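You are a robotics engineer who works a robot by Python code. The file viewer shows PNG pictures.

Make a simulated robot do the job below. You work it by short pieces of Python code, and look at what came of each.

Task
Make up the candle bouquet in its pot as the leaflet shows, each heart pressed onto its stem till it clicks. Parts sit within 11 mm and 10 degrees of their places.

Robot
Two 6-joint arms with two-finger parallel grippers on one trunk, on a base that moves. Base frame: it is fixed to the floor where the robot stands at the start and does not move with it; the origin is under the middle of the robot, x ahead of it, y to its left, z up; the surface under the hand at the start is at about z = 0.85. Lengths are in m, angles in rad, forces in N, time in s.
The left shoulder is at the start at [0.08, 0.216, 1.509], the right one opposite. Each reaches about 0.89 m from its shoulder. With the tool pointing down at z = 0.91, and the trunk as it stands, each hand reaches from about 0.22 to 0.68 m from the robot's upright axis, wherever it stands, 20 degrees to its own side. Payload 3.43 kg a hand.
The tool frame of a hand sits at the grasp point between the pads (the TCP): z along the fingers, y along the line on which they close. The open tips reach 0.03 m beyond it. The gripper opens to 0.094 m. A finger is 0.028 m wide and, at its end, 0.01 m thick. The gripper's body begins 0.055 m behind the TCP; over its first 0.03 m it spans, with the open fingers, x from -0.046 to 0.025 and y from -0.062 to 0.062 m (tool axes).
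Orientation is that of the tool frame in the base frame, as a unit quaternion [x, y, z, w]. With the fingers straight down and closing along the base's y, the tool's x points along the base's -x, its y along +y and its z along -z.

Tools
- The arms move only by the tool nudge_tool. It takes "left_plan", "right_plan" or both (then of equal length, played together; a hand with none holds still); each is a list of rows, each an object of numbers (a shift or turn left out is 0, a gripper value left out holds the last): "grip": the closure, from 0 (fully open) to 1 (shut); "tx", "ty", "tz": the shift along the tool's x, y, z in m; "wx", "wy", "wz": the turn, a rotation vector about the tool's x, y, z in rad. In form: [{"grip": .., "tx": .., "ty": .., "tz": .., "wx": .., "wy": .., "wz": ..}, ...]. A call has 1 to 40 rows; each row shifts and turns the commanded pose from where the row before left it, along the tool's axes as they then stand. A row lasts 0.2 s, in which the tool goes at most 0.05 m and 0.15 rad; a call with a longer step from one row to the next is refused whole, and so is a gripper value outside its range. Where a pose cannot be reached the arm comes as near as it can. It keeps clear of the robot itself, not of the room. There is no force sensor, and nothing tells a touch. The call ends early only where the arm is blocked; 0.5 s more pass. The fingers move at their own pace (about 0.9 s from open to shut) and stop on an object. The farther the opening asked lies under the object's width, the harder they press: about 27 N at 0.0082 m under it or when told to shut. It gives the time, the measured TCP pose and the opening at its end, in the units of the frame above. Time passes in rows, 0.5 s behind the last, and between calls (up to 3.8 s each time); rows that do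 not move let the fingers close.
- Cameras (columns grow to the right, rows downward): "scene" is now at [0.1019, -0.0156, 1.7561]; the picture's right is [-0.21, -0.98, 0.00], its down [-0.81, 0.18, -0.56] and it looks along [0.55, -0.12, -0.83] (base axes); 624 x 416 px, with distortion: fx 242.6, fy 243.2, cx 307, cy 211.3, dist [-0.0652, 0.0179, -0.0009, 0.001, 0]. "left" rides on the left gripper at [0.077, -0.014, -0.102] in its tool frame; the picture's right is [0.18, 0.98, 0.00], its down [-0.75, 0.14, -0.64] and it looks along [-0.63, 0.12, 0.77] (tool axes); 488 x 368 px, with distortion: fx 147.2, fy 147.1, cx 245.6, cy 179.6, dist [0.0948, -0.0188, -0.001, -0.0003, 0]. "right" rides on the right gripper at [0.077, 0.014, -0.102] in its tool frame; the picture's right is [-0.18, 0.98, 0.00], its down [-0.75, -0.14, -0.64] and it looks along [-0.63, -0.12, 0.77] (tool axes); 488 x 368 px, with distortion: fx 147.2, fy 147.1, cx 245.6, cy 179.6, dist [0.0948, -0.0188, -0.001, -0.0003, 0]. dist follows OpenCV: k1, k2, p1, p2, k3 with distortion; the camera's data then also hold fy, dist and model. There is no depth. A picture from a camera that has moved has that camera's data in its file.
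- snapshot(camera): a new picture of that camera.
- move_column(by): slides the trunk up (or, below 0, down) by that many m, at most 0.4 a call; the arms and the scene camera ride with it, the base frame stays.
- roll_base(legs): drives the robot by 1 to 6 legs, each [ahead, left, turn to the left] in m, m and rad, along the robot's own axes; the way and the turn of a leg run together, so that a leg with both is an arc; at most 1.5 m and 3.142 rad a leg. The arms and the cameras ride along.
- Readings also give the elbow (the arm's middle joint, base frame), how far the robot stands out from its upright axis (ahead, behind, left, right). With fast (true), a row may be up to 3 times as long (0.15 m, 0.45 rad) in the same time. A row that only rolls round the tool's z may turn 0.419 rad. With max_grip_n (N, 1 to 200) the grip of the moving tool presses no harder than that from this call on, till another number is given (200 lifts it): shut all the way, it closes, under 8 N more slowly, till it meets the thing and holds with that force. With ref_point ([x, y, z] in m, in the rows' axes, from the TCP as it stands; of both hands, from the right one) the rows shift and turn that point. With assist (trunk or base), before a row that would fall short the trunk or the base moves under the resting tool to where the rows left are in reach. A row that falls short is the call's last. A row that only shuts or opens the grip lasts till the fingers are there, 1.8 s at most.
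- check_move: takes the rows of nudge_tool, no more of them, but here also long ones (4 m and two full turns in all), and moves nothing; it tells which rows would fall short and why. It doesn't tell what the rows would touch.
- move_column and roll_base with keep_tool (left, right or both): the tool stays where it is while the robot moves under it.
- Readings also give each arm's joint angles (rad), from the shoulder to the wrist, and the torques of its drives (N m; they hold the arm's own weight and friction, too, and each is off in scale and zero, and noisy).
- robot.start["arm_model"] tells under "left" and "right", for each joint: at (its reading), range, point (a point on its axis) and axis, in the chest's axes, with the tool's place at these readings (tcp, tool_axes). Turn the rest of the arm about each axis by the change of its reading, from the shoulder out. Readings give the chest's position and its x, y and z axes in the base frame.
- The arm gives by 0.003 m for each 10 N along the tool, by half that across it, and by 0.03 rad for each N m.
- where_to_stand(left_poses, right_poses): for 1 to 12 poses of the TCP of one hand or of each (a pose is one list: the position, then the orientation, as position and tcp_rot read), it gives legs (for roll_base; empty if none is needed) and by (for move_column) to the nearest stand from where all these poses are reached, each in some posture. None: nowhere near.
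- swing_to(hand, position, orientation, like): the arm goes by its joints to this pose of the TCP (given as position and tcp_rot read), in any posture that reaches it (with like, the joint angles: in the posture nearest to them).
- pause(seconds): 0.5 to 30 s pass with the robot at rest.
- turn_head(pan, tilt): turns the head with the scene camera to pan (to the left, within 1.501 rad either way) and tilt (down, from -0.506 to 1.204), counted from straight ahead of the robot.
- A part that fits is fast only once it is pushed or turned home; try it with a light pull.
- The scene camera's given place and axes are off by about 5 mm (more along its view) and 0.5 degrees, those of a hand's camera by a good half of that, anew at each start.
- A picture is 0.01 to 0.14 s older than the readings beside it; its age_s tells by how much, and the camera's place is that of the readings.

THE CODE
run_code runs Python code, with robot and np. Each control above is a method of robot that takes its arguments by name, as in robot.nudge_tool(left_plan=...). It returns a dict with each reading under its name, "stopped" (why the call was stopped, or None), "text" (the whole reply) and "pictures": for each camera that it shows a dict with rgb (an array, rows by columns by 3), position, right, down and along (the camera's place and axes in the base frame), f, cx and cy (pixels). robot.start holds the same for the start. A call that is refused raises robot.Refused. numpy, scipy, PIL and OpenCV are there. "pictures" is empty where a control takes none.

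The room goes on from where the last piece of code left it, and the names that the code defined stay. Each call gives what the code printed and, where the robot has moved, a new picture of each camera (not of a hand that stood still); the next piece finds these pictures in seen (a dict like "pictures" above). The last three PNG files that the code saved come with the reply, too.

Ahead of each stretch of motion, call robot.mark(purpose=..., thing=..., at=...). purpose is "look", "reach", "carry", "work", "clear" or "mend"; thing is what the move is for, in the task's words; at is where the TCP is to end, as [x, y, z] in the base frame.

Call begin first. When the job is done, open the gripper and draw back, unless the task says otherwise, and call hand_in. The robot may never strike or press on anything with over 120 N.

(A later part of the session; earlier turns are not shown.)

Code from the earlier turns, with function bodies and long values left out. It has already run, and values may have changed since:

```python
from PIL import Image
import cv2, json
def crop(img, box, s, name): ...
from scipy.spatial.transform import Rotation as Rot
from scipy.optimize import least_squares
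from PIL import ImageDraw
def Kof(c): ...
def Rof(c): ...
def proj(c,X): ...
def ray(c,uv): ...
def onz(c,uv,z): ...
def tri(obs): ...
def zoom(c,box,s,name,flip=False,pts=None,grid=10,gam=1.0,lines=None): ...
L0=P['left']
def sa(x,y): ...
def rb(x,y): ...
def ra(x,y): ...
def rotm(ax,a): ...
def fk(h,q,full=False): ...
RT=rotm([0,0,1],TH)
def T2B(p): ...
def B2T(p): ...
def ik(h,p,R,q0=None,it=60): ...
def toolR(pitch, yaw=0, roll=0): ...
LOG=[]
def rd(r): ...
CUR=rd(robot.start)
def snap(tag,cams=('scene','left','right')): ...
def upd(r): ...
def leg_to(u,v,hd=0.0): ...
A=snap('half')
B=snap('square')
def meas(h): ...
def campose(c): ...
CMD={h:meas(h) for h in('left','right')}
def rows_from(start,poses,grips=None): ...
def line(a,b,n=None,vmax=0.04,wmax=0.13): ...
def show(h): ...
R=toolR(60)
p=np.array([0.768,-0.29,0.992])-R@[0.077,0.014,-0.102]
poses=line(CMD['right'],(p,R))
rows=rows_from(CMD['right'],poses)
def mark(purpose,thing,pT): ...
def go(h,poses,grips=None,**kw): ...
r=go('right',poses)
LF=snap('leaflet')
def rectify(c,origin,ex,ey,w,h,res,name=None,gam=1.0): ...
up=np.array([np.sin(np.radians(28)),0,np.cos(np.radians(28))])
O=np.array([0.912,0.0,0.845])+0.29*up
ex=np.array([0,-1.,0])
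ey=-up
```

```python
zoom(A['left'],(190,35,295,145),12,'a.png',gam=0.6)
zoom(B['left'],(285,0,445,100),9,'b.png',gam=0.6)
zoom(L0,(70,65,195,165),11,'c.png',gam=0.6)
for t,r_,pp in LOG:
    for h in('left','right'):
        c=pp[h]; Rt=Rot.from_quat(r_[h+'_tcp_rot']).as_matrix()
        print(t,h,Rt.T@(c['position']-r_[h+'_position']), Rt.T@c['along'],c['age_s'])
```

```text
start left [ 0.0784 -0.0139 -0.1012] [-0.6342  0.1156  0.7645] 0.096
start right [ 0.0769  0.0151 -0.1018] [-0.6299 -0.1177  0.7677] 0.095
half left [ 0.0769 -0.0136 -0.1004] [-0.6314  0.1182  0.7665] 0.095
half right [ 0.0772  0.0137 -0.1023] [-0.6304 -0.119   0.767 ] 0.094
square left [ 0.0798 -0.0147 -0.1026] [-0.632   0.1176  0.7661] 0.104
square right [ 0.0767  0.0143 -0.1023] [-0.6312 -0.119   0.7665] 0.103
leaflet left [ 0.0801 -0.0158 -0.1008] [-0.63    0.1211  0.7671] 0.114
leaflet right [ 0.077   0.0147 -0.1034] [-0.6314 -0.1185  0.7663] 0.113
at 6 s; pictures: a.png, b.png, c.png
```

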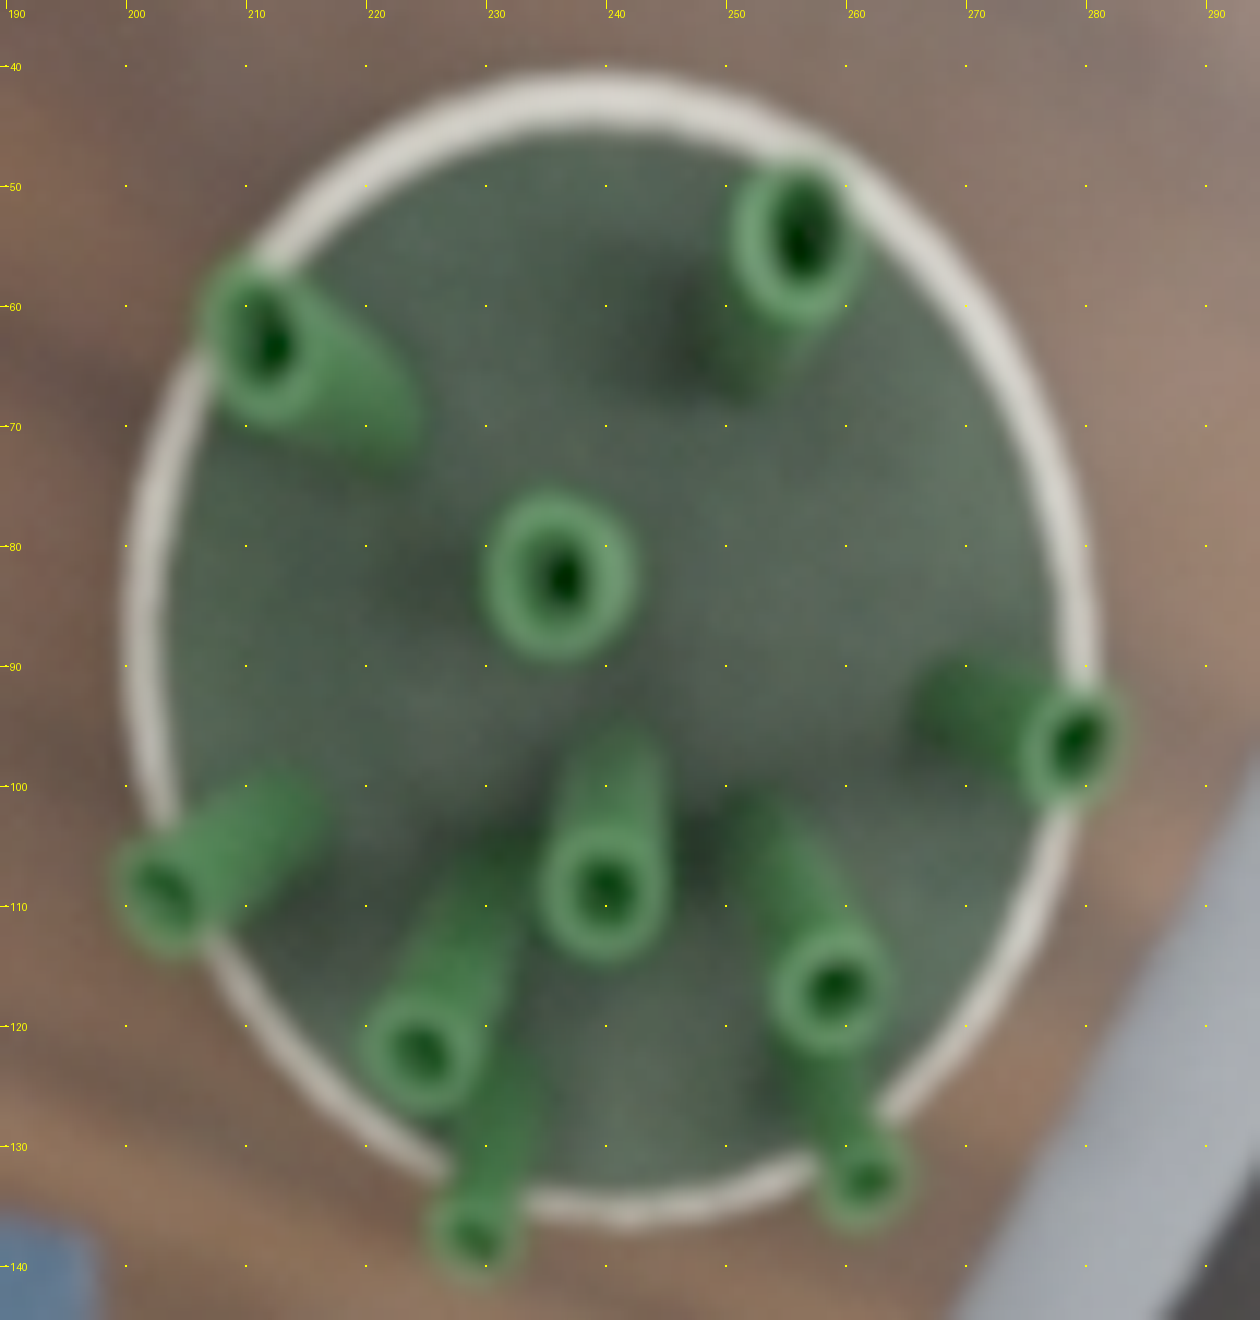

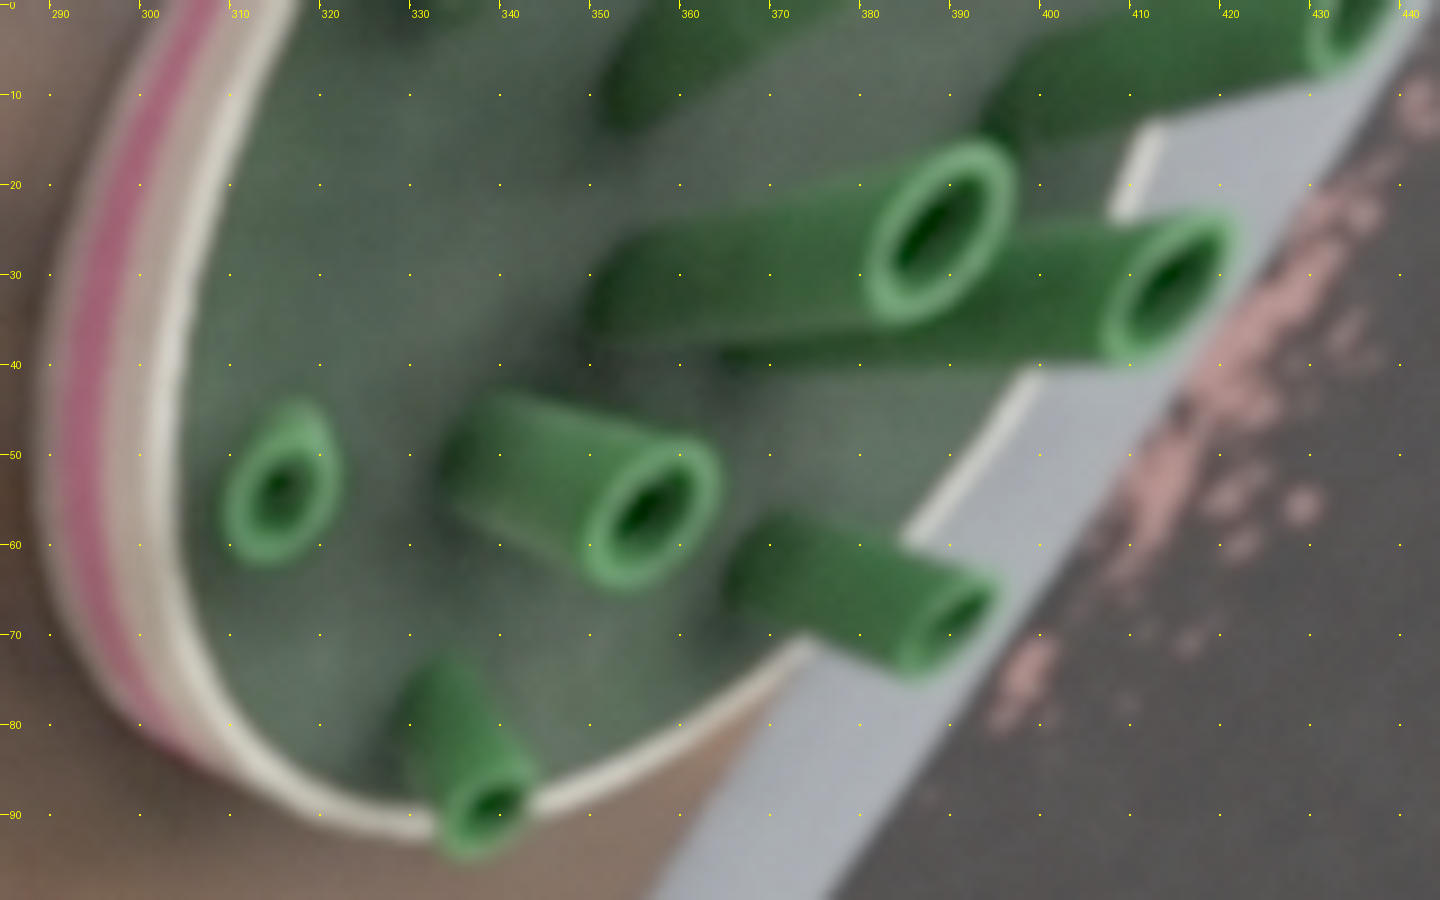

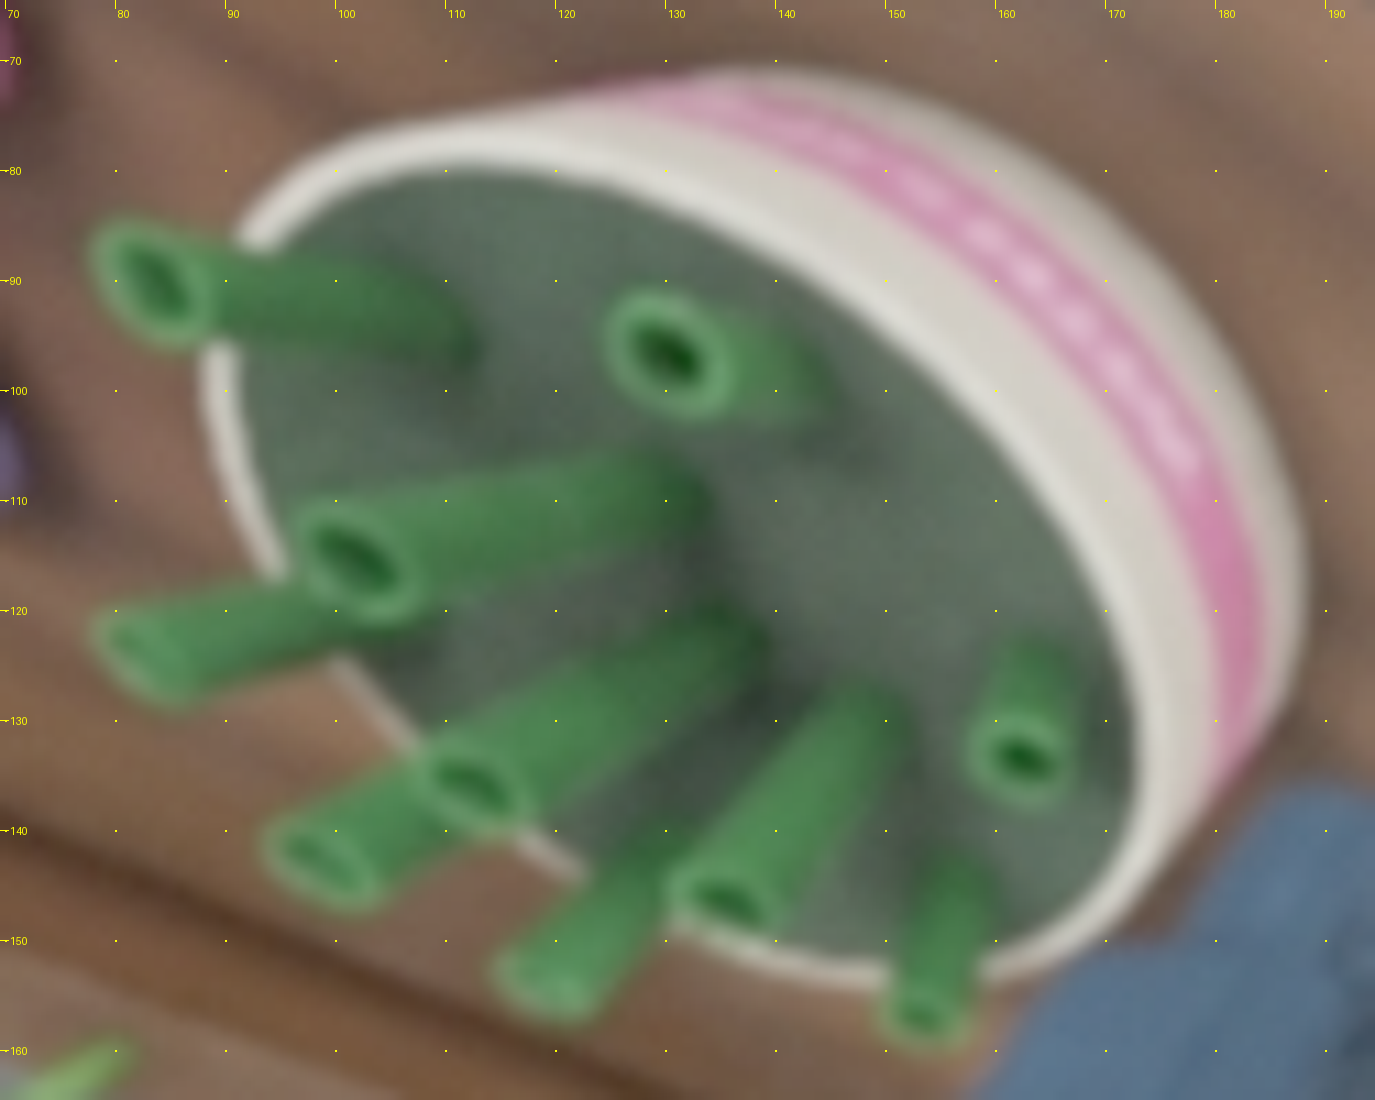

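```python
def zp(o,s): return lambda x,y:(o[0]+x/s-.5,o[1]+y/s-.5)
za=zp((190,35),12); zb=zp((285,0),9); zc=zp((70,65),11); zs=zp((245,150),10)
OBS=[]  # (viewkey, name, uv)
VIEW={}
def addview(key,c,cam):
    VIEW[key]=dict(c=c,cam=cam,p=B2T(c['position']),R=RT.T@Rof(c).T,rgb=c['rgb'])   # R columns: right,down,along in table frame
for t,r_,pp in LOG:
    for cam,c in pp.items(): addview(t+'.'+cam,c,cam)
for n,xy in dict(O180=(797,240),O240=(260,341),I210=(560,575),O120=(1075,742),O300=(165,892),C=(605,890),I90=(833,987),I330=(423,1052),O60=(863,1177),O0=(475,1235)).items(): OBS.append(('half.left',n,za(*xy)))
for n,xy in dict(C=(941,232),I90=(1169,288),I330=(651,513),O300=(281,494),O60=(947,626),O0=(487,808)).items(): OBS.append(('square.left',n,zb(*xy)))
for n,xy in dict(O240=(153,285),O180=(668,354),I210=(356,560),O300=(143,657),C=(470,787),I330=(322,862),I90=(725,900),O120=(1022,757),O60=(925,1015),O0=(545,987)).items(): OBS.append(('start.left',n,zc(*xy)))
MOUNT={k:np.zeros(6) for k in('left','right','scene')}
VC={}
def vpose(key,mount=None,vc=None):
    v=VIEW[key]; m=(MOUNT[v['cam']] if mount is None else mount)+(VC.get(key,np.zeros(6)) if vc is None else vc)
    return v['p']+v['R']@m[:3], v['R']@cv2.Rodrigues(m[3:])[0]
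def projc(c,Y):
    x=Y[:,0]/Y[:,2]; y=Y[:,1]/Y[:,2]; k1,k2,p1,p2,k3=c['dist']; r2=x*x+y*y
    d=1+k1*r2+k2*r2**2
    return np.c_[c['f']*(x*d+2*p1*x*y+p2*(r2+2*x*x))+c['cx'],c['fy']*(y*d+p1*(r2+2*y*y)+2*p2*x*y)+c['cy']]
def pj(key,X,pose=None):
    p,R=vpose(key) if pose is None else pose
    return projc(VIEW[key]['c'],(np.atleast_2d(X)-p)@R)
def vray(key,uv):
    p,R=vpose(key); c=VIEW[key]['c']
    q=cv2.undistortPointsIter(np.array(uv,float).reshape(-1,1,2),Kof(c),np.array(c['dist'],float),None,None,(3,100,1e-10)).reshape(-1,2)
    d=np.c_[q,np.ones(len(q))]@R.T; return p,d/np.linalg.norm(d,axis=1)[:,None]
def vz(key,uv,z):
    p,d=vray(key,uv); return p+d*((z-p[2])/d[:,2])[:,None]
def vtri(obs):
    A_=np.zeros((3,3));b=np.zeros(3)
    for k,uv in obs:
        p,d=vray(k,uv); M=np.eye(3)-np.outer(d[0],d[0]); A_+=M;b+=M@p
    r=least_squares(lambda X:np.concatenate([pj(k,X)[0]-np.array(uv) for k,uv in obs]),np.linalg.solve(A_,b)); return r.x,r.fun
names=sorted(set(o[1] for o in OBS))
PT={}
for n in names:
    X,f=vtri([(k,uv) for k,m,uv in OBS if m==n]); PT[n]=X
for n in names:
    X,f=vtri([(k,uv) for k,m,uv in OBS if m==n]); d=X-PT['C']; print(n,X,'r',np.hypot(*d[:2]).round(4),'az',np.degrees(np.arctan2(d[1],d[0])).round(1),f)
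for k in('square.left','leaflet.left','square.scene','leaflet.scene'): print(k,VIEW[k]['p'],VIEW[k]['R'][:,2],VIEW[k]['R'][:,0])
g=lambda k,b:np.float32(cv2.cvtColor(VIEW[k]['rgb'],cv2.COLOR_RGB2GRAY))[b[1]:b[3],b[0]:b[2]]
for b in[(120,20,260,110),(285,0,440,100),(20,130,130,260)]:
    print(cv2.phaseCorrelate(g('square.left',b),g('leaflet.left',b),cv2.createHanningWindow((b[2]-b[0],b[3]-b[1]),cv2.CV_32F)))
    c=[(b[0]+b[2])/2,(b[1]+b[3])/2]; print(pj('leaflet.left',vz('square.left',c,0.92))-c)
```

```text
C [0.5983 0.2832 1.0005] r 0.0 az 0.0 [ 0.1699 -0.8002  0.4566  0.917  -0.2781 -0.6466]
I210 [0.5749 0.2697 0.9995] r 0.027 az -149.9 [ 0.0825  0.1199 -0.0392 -0.1497]
I330 [0.6228 0.2693 0.9995] r 0.0282 az -29.7 [ 0.0324 -0.7654  0.4671  0.8892 -0.1809 -0.5572]
I90 [0.5982 0.3111 0.9996] r 0.0279 az 90.2 [ 0.222  -0.8332  0.347   0.8369 -0.2986 -0.4982]
O0 [0.6545 0.2833 0.9727] r 0.0562 az 0.1 [ 0.02   -0.3558  0.454   0.8287 -0.1493 -0.8345]
O120 [0.5714 0.3318 0.9727] r 0.0555 az 119.0 [ 0.0931  0.1554 -0.0483 -0.1973]
O180 [0.5442 0.283  0.972 ] r 0.0541 az -179.8 [ 0.006   0.0081 -0.0029 -0.0105]
O240 [0.5722 0.2347 0.9728] r 0.0551 az -118.3 [ 0.1551  0.2001 -0.0734 -0.2489]
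O300 [0.6265 0.2347 0.9732] r 0.0562 az -59.8 [ 0.0464 -0.5298  0.5471  0.8771 -0.1793 -0.7248]
O60 [0.6261 0.3313 0.9728] r 0.0555 az 60.0 [ 0.3749 -0.4662  0.1707  0.5878 -0.3079 -0.4453]
square.left [0.6357 0.1492 1.2147] [ 0.6305  0.1168 -0.7674] [-0.1804  0.9836  0.0015]
leaflet.left [0.634  0.1503 1.2145] [ 0.6307  0.1176 -0.7671] [-0.1821  0.9833  0.001 ]
square.scene [ 0.2073 -0.0405  1.7559] [ 0.5458 -0.1201 -0.8293] [-0.2167 -0.9762 -0.0013]
leaflet.scene [ 0.2044 -0.0375  1.7561] [ 0.5474 -0.1213 -0.828 ] [-0.2164 -0.9763 -0.    ]
((-0.9996443907158437, 1.0099560940090413), 0.8395047315844784)
[[-0.6456  1.0281]]
((-3.0866994054880905, 1.9179754370489732), 0.8925829343795776)
[[-1.4293  1.6374]]
((-0.1608911221378051, 0.3986066343149304), 0.8555948280993803)
[[-0.5235  0.1146]]
at 6 s; pictures: none, as the robot has not moved
```

```python
from scipy.ndimage import map_coordinates, gaussian_filter
SOCK=['C','I90','I210','I330','O0','O60','O120','O180','O240','O300']
POT=dict(u=0.5988,v=0.2831,yaw=0.0,zc=1.0005,ri=0.0277,zi=0.9995,ti=10.,ro=0.0553,zo=0.9727,to=22.,rt=0.007,rh=0.0043,rp=0.067,zp=0.945)
def sock(n,P_=None):
    P_=POT if P_ is None else P_
    if n=='C': return np.array([P_['u'],P_['v'],P_['zc']]),np.array([0,0,1.])
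    k='i' if n[0]=='I' else 'o'; a=np.radians(float(n[1:])+P_['yaw']); e=np.array([np.cos(a),np.sin(a),0]); t=np.radians(P_['t'+k])
    return np.array([P_['u'],P_['v'],P_['z'+k]])+P_['r'+k]*e, e*np.sin(t)+np.array([0,0,np.cos(t)])
def basis(a):
    b=np.cross(a,[0.3,0.9,0.1]); b/=np.linalg.norm(b); return b,np.cross(a,b)
def circ(c,a,r,n=24,lo=0,hi=2*np.pi):
    b,d=basis(a); t=np.linspace(lo,hi,n,endpoint=False)[:,None]
    return c+r*(np.cos(t)*b+np.sin(t)*d), -np.sin(t)*b+np.cos(t)*d
def silh(c,a,r,s,eye):
    w=eye-c; w=w-a*(w@a); D=np.linalg.norm(w); w/=D; n=np.cross(a,w); k=r/D
    s=np.array(s)[:,None]; r_=np.atleast_1d(r)
    X=np.r_[c+a*s+r*(k*w+np.sqrt(1-k*k)*n),c+a*s+r*(k*w-np.sqrt(1-k*k)*n)]
    return X,np.r_[np.tile(a,(len(s),1)),np.tile(-a,(len(s),1))]
def occluded(X,eye,cyls):
    t=np.linspace(0.004,0.09,60); d=eye-X; d/=np.linalg.norm(d,axis=1)[:,None]
    Q=X[:,None]+d[:,None]*t[None,:,None]; o=np.zeros(len(X),bool)
    for c,a,r,s0,s1 in cyls:
        s=(Q-c)@a; rr=np.linalg.norm(Q-c-s[...,None]*a,axis=2); o|=((s>s0)&(s<s1)&(rr<r)).any(1)
    return o
def fimg(key):
    v=VIEW[key]
    if 'f' not in v: v['f']=gaussian_filter(v['rgb'].astype(np.float32),(0.5,0.5,0))
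    return v['f']
def samp(img,uv):
    return np.stack([map_coordinates(img[...,k],[uv[...,1],uv[...,0]],order=3 if False else 1,mode='nearest') for k in range(img.shape[2])],-1)
def edges(key,X,Tn,rng=2.0,pose=None,w=None,sign=0):
    uv=pj(key,X,pose); t=pj(key,X+Tn*1e-4,pose)-uv; t/=np.linalg.norm(t,axis=1)[:,None]; n=np.c_[t[:,1],-t[:,0]]
    s=np.arange(-rng-1,rng+1.01,0.1); img=fimg(key)
    I=sum(samp(img,uv[:,None]+n[:,None]*s[None,:,None]+t[:,None]*k) for k in(-0.6,0,0.6))/3
    G=gaussian_filter(I,(0,5,0),order=(0,1,0),mode='nearest')*10
    if w is None: G=np.linalg.norm(G,axis=2)
    else:
        G=G@np.array(w,float); G=np.abs(G) if np.isscalar(sign) and sign==0 else G*np.reshape(sign,(-1,1))
    G=G[:,10:-10]; s=s[10:-10]; i=G.argmax(1); m=G[np.arange(len(G)),i]
    H,W=img.shape[:2]
    ok=(i>0)&(i<len(s)-1)&(uv[:,0]>2)&(uv[:,0]<W-3)&(uv[:,1]>2)&(uv[:,1]<H-3)
    return uv+n*s[i][:,None],n,m,ok
def potcont(P_,eye):
    Xs=[];Ts=[];ids=[]
    for j,n in enumerate(SOCK):
        c,a=sock(n,P_)
        L=0.020 if n[0]=='O' else 0.045
        for kind,(X,T) in enumerate([silh(c,a,P_['rt'],-np.linspace(0.002,L,10),eye),circ(c,a,P_['rt']),circ(c,a,P_['rh'],16)]):
            Xs.append(X);Ts.append(T);ids+= [(j,kind)]*len(X)
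    X,T=circ(np.array([P_['u'],P_['v'],P_['zp']]),np.array([0,0,1.]),P_['rp'],90); Xs.append(X);Ts.append(T);ids+=[(-1,3)]*len(X)
    return np.concatenate(Xs),np.concatenate(Ts),np.array(ids)
def potvis(P_,eye,extra=[]):
    X,T,ids=potcont(P_,eye); vis=np.ones(len(X),bool)
    cy=[(*sock(n,P_),P_['rt']+0.0015,-0.07,0.001) for n in SOCK]
    for j in range(-1,10):
        m=ids[:,0]==j; vis[m]&=~occluded(X[m],eye,[c for i,c in enumerate(cy) if i!=j]+extra)
    return X,T,ids,vis
def overlay(key,box,s,name,X,gam=0.6,extra=None,flip=False,grid=10):
    pts=list(pj(key,X)) if len(X) else []
    im=zoom(VIEW[key]['rgb'],box,s,name,gam=gam,pts=pts,grid=grid,flip=flip)
    if extra is not None:
        d=ImageDraw.Draw(im)
        for u,v in extra:
            a,b=(u-box[0]+.5)*s,(v-box[1]+.5)*s
            if flip: a,b=im.width-a,im.height-b
            d.ellipse([a-1.5,b-1.5,a+1.5,b+1.5],fill=(0,255,255))
        im.save(name)
    return im
for k,n in [('half.left','I210'),('square.left','O300')]:
    d=vpose(k)[0]-sock(n)[0]; d/=np.linalg.norm(d); print(n,np.degrees(np.arccos(d[2])),np.degrees(np.arctan2(d[1],d[0])))
for k,b,s,nm in [('half.left',(190,35,295,145),10,'a.png'),('square.left',(285,0,445,100),8,'b.png'),('start.left',(70,65,195,165),10,'c.png')]:
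    X,T,ids,vis=potvis(POT,vpose(k)[0]); overlay(k,b,s,nm,X[vis])
```

```text
I210 7.891853860724202 179.93490533865955
O300 19.662037750258886 -83.86614266249417
at 6 s; pictures: a.png, b.png, c.png
```

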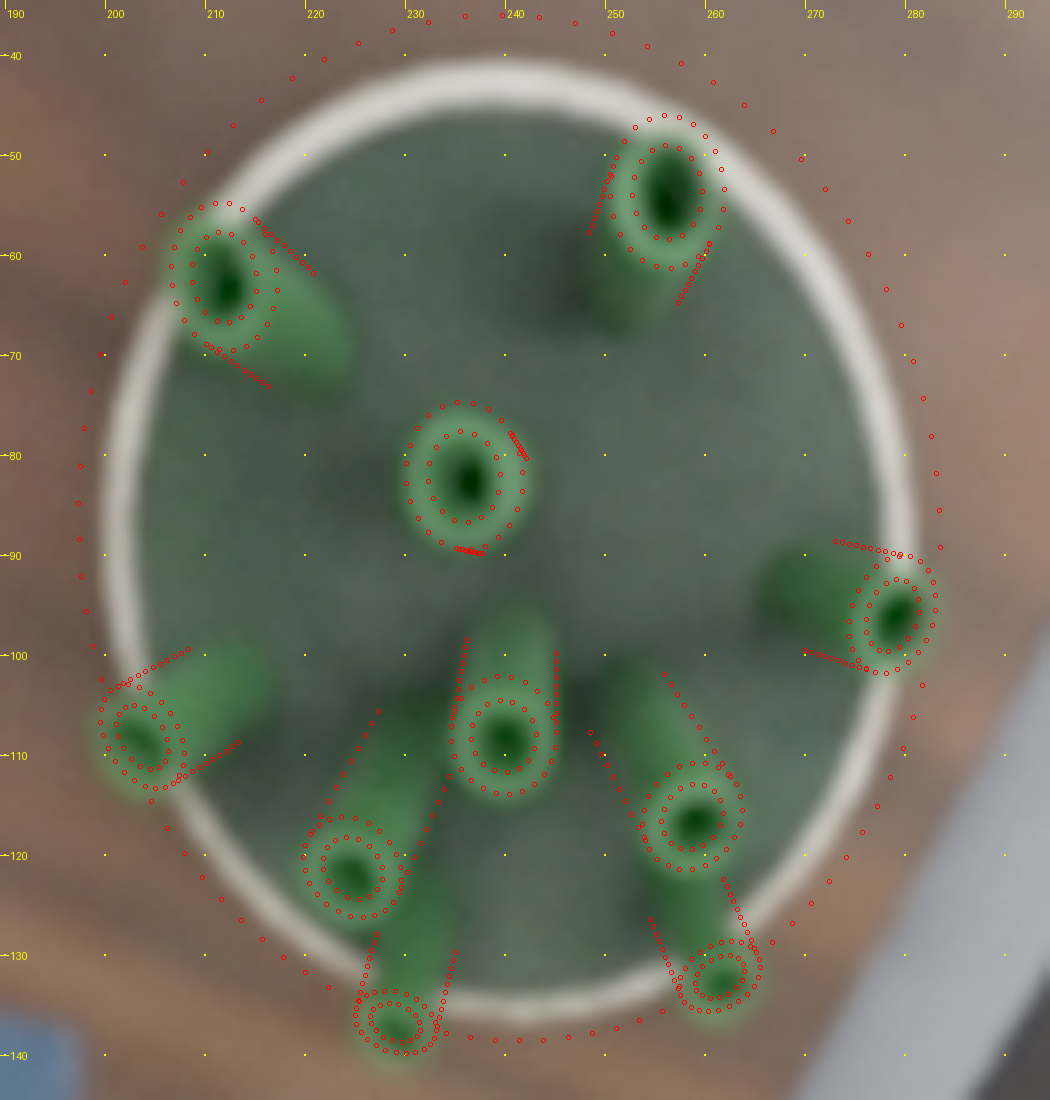

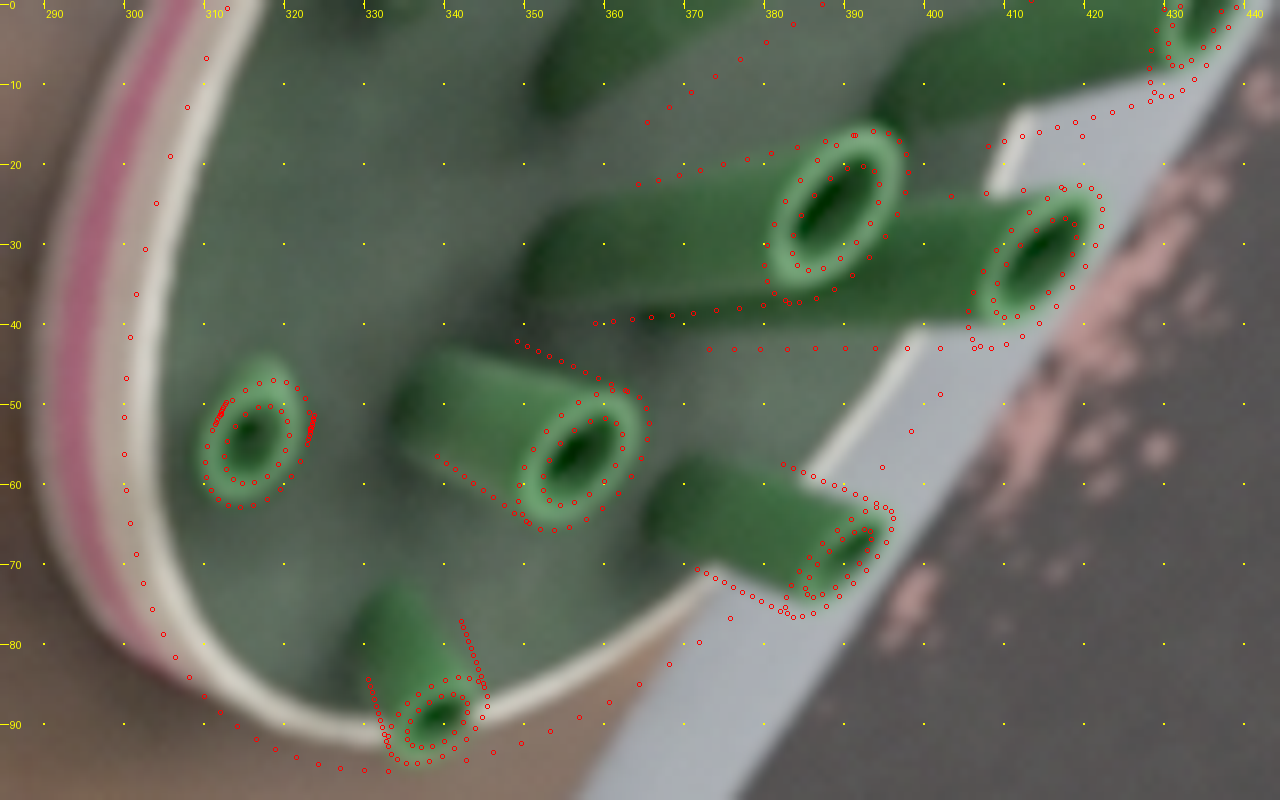

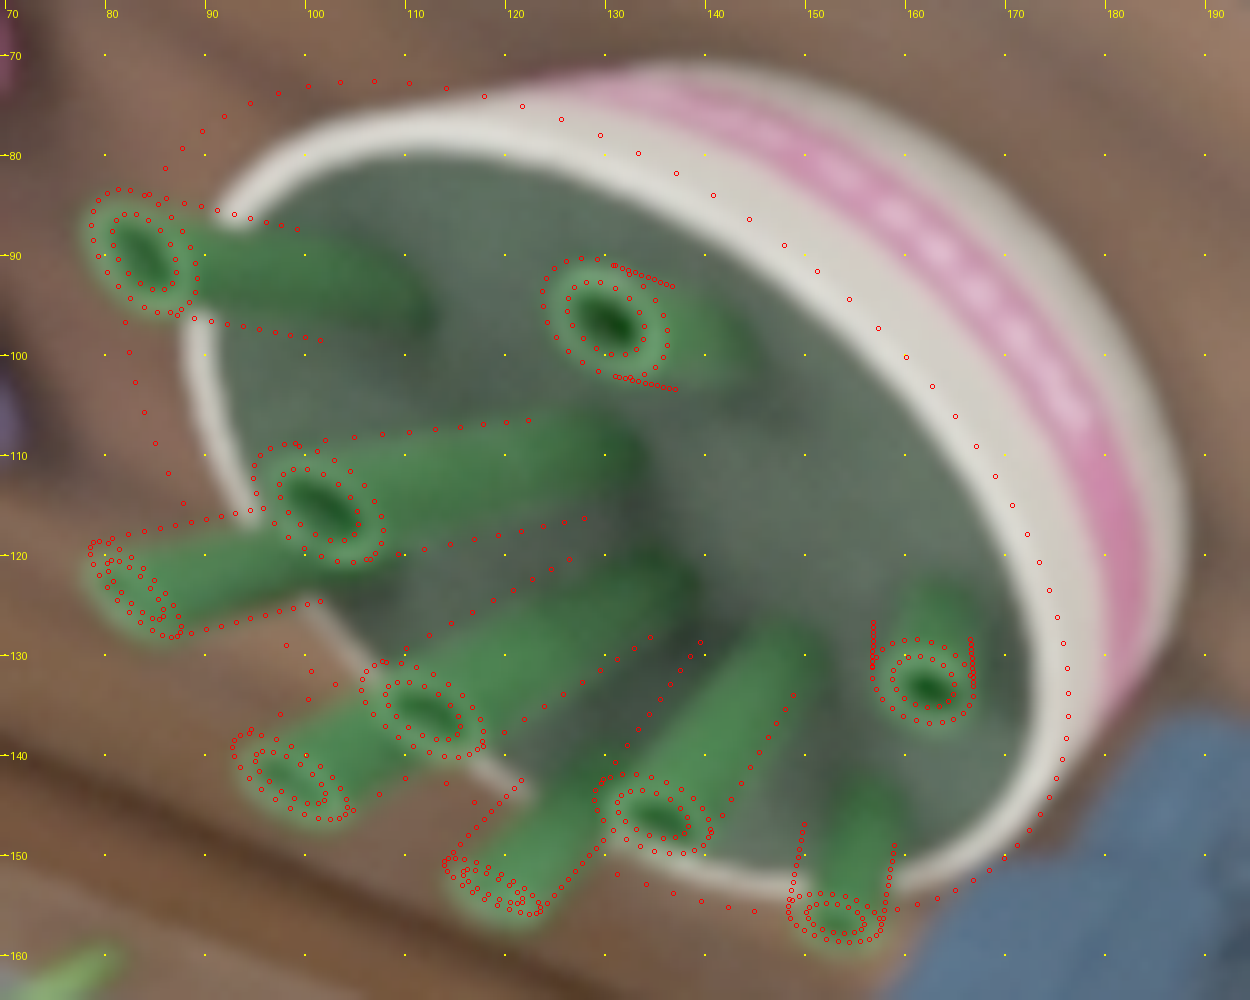

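```python
POT.update(rt=0.006,rh=0.0038,rp=0.0605,zp=0.940,ti=8.,to=19.)
def fitpot(keys,free,iters=5,freevc=True,verbose=True,extra=[]):
    for it in range(iters):
        E=[]
        for k in keys:
            X,T,ids,vis=potvis(POT,vpose(k)[0],extra); q,n,m,ok=edges(k,X,T,rng=2.5 if it<2 else 1.2)
            ok&=vis&(m>5); E.append((k,q,n,np.minimum(m,20)/20,ok))
        sc=np.array([1. if f in('ti','to','yaw') else 1e-3 for f in free])
        x0=np.r_[np.array([POT[f] for f in free])/sc,np.concatenate([VC.get(k,np.zeros(6))*1e3 for k in keys])]
        def res(x):
            P_=dict(POT); P_.update(zip(free,x[:len(free)]*sc)); out=[]
            for i,(k,q,n,w,ok) in enumerate(E):
                vc=x[len(free)+6*i:len(free)+6*i+6]; pose=vpose(k,vc=vc*1e-3)
                X,T,ids=potcont(P_,pose[0]); d=((pj(k,X[ok],pose)-q[ok])*n[ok]).sum(1)*w[ok]/0.5
                out+=[np.sign(d)*np.sqrt(2*(np.sqrt(1+d*d)-1)),vc/np.array([.7,.7,.7,1.5,1.5,1.5])*(1 if freevc else 100)]
            return np.concatenate(out)
        r=least_squares(res,x0,diff_step=None,x_scale=1.0); POT.update(zip(free,r.x[:len(free)]*sc))
        for i,k in enumerate(keys): VC[k]=r.x[len(free)+6*i:len(free)+6*i+6]*1e-3
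    if verbose: print({k:round(float(v),4) for k,v in POT.items()},'rms',np.sqrt(np.mean(r.fun**2))*.5,{k:VC[k]*1e3 for k in keys})
    return E
E=fitpot(['start.left','half.left','square.left','leaflet.left'],list(POT))
for (k,b,s,nm),e in zip([('start.left',(70,65,195,165),10,'c.png'),('half.left',(190,35,295,145),10,'a.png'),('square.left',(285,0,445,100),8,'b.png')],E):
    X,T,ids,vis=potvis(POT,vpose(k)[0]); overlay(k,b,s,nm,X[vis],extra=e[1][e[4]])
```

```text
{'u': 0.5989, 'v': 0.2826, 'yaw': -0.1513, 'zc': 0.9997, 'ri': 0.0282, 'zi': 0.9995, 'ti': 11.1515, 'ro': 0.0559, 'zo': 0.9737, 'to': 26.0675, 'rt': 0.0037, 'rh': 0.0038, 'rp': 0.0601, 'zp': 0.9392} rms 0.37437822618937094 {'start.left': array([-0.0377, -0.2691, -2.0099,  0.3253,  1.5523,  1.3206]), 'half.left': array([-0.6943, -0.8158, -0.2157, -0.4334, -1.2923,  3.7455]), 'square.left': array([ 0.1968,  0.2521,  1.391 ,  0.7439,  0.7148, -0.4612]), 'leaflet.left': array([1.3043, 0.6018, 0.6369, 0.3771, 0.305 , 0.1845])}
at 6 s; pictures: c.png, a.png, b.png
```

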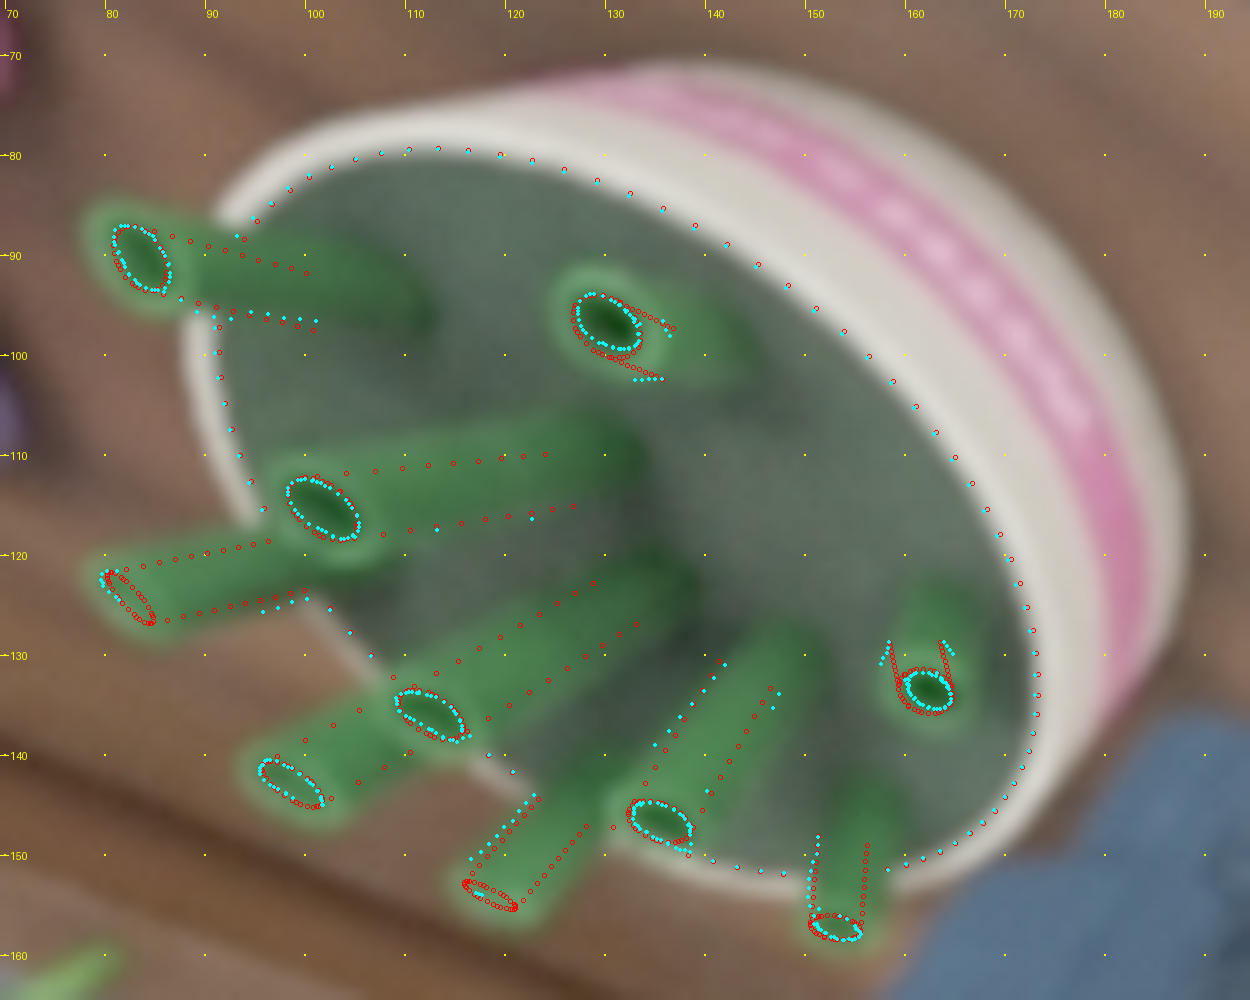

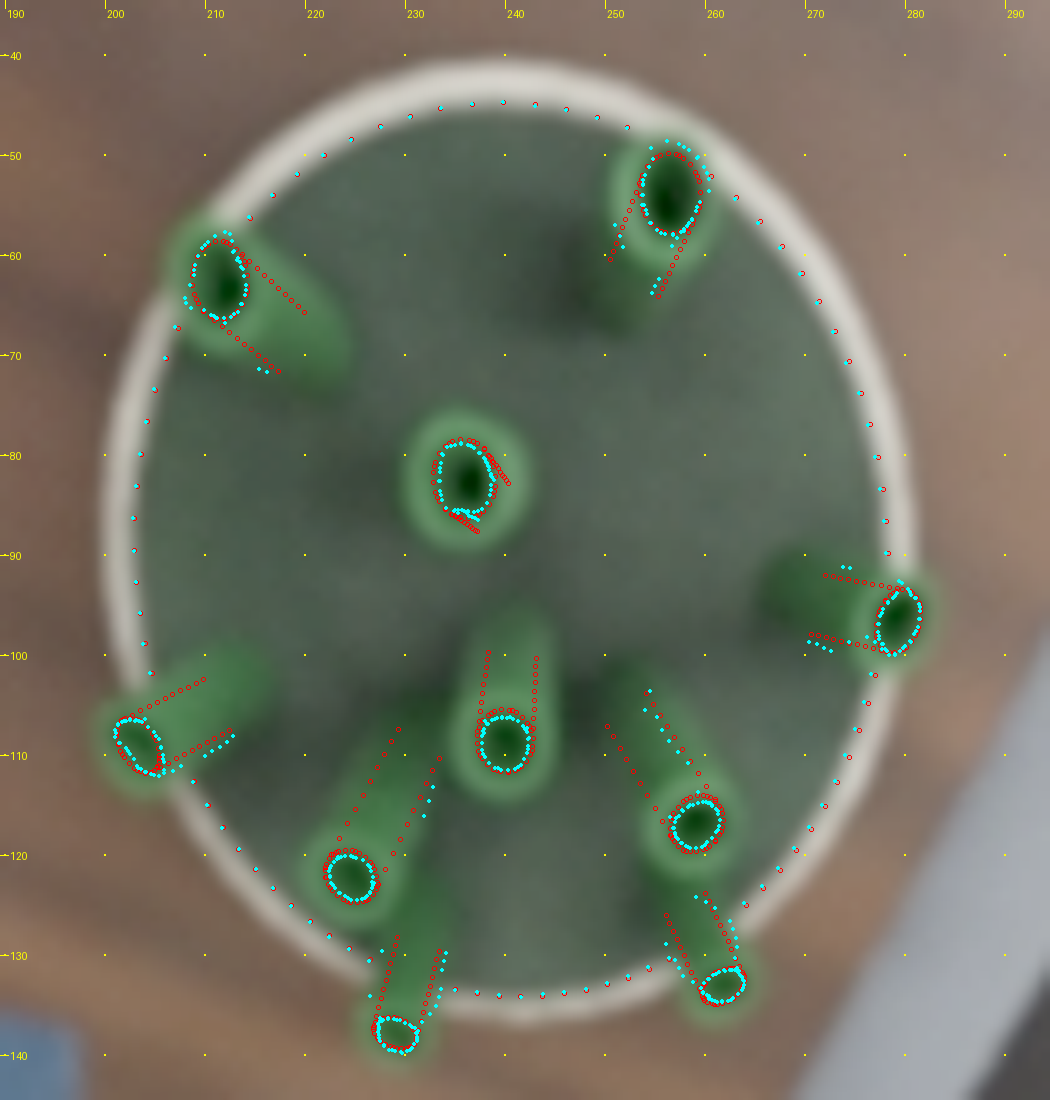

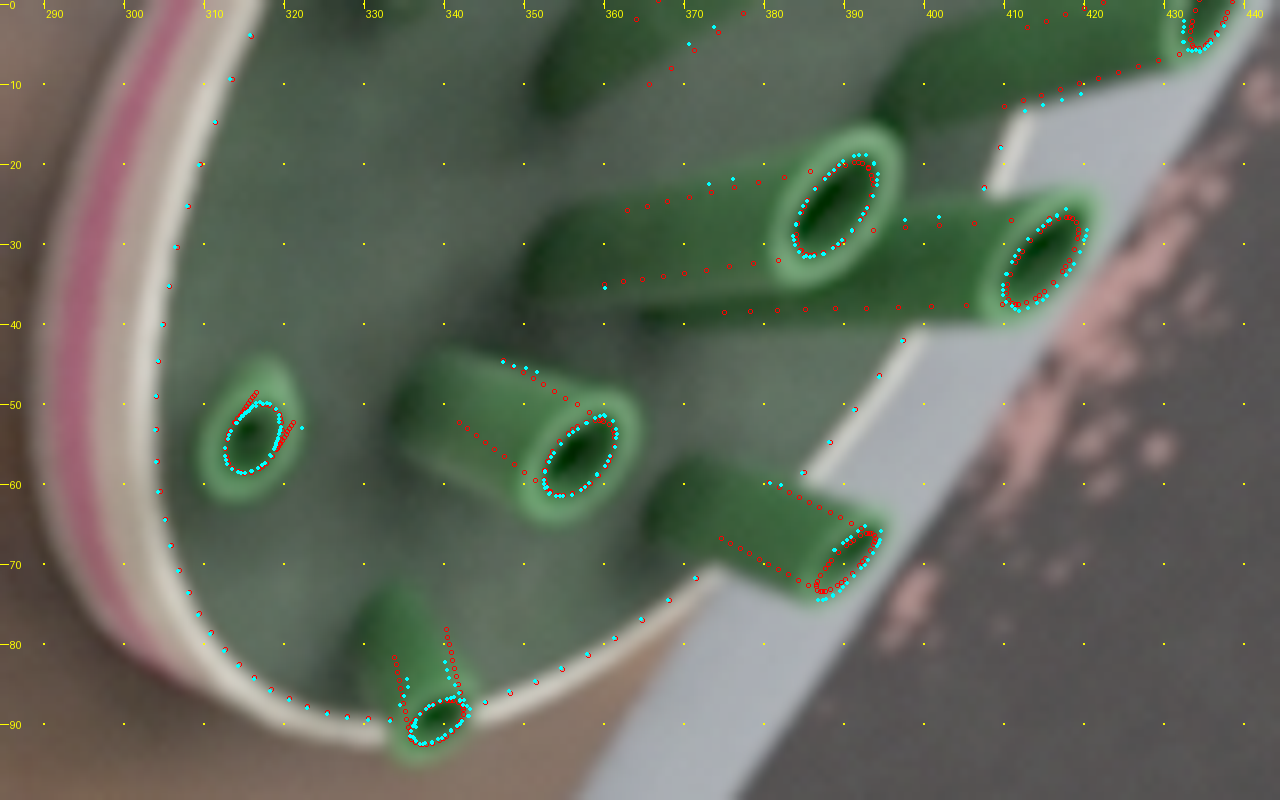

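```python
POT.update(rt=0.006,rh=0.0038,ti=8.,to=18.)
GRN=(-.5,1,-.5); LUM=(.33,.34,.33)
def potedges(k,X,T,ids,rng):
    q,n,m,ok=edges(k,X,T,rng=rng,w=GRN); m=m*2
    q2,n2,m2,ok2=edges(k,X,T,rng=min(rng,1.5),w=LUM); s=ids[:,1]>=2
    q[s],m[s],ok[s]=q2[s],m2[s],ok2[s]
    return q,n,m,ok
def fitpot(keys,free,iters=5,verbose=True,extra=[],sig=(.7,.7,.7,1.5,1.5,1.5)):
    for it in range(iters):
        E=[]
        for k in keys:
            X,T,ids,vis=potvis(POT,vpose(k)[0],extra); q,n,m,ok=potedges(k,X,T,ids,2.0 if it<2 else 1.2)
            ok&=vis&(m>5); E.append((k,q,n,np.minimum(m,20)/20*np.where(ids[:,1]==1,0.3,np.where(ids[:,1]==2,0.6,1)),ok))
        sc=np.array([1. if f in('ti','to','yaw') else 1e-3 for f in free])
        x0=np.r_[np.array([POT[f] for f in free])/sc,np.concatenate([VC.get(k,np.zeros(6))*1e3 for k in keys])]
        def res(x):
            P_=dict(POT); P_.update(zip(free,x[:len(free)]*sc)); out=[]
            for i,(k,q,n,w,ok) in enumerate(E):
                vc=x[len(free)+6*i:len(free)+6*i+6]; pose=vpose(k,vc=vc*1e-3)
                X,T,ids=potcont(P_,pose[0]); d=((pj(k,X[ok],pose)-q[ok])*n[ok]).sum(1)*w[ok]/0.5
                out+=[np.sign(d)*np.sqrt(2*(np.sqrt(1+d*d)-1)),vc/np.array(sig)]
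            return np.concatenate(out)
        r=least_squares(res,x0); POT.update(zip(free,r.x[:len(free)]*sc))
        for i,k in enumerate(keys): VC[k]=r.x[len(free)+6*i:len(free)+6*i+6]*1e-3
    if verbose: print({k:round(float(v),4) for k,v in POT.items()},'rms',np.sqrt(np.mean(r.fun**2))*.5,{k:VC[k]*1e3 for k in keys})
    return E
E=fitpot(['start.left','half.left','square.left','leaflet.left'],list(POT))
X,T,ids,vis=potvis(POT,vpose('start.left')[0]); overlay('start.left',(70,65,195,165),8,'a.png',X[vis],extra=E[0][1][E[0][4]])
zoom(VIEW['square.left']['rgb'],(30,110,350,200),5,'b.png',gam=1.2)
zoom(VIEW['half.left']['rgb'],(0,110,260,220),6,'c.png',gam=1.2)
```

```text
{'u': 0.5992, 'v': 0.2824, 'yaw': 0.1663, 'zc': 1.0003, 'ri': 0.0282, 'zi': 1.0001, 'ti': 7.1566, 'ro': 0.0561, 'zo': 0.9738, 'to': 16.9569, 'rt': 0.0061, 'rh': 0.0038, 'rp': 0.06, 'zp': 0.9397} rms 0.23399656091171833 {'start.left': array([ 0.0649, -0.3457, -1.563 ,  0.0636, -0.5542,  1.0368]), 'half.left': array([-0.8476, -0.5495, -0.6067, -0.5534,  0.5635,  0.1134]), 'square.left': array([ 0.1838,  0.2286,  1.2032, -0.8552, -0.0712,  0.8024]), 'leaflet.left': array([ 1.287 ,  0.4597,  0.7898, -0.9494,  0.3314,  1.5912])}
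at 6 s; pictures: a.png, b.png, c.png
```

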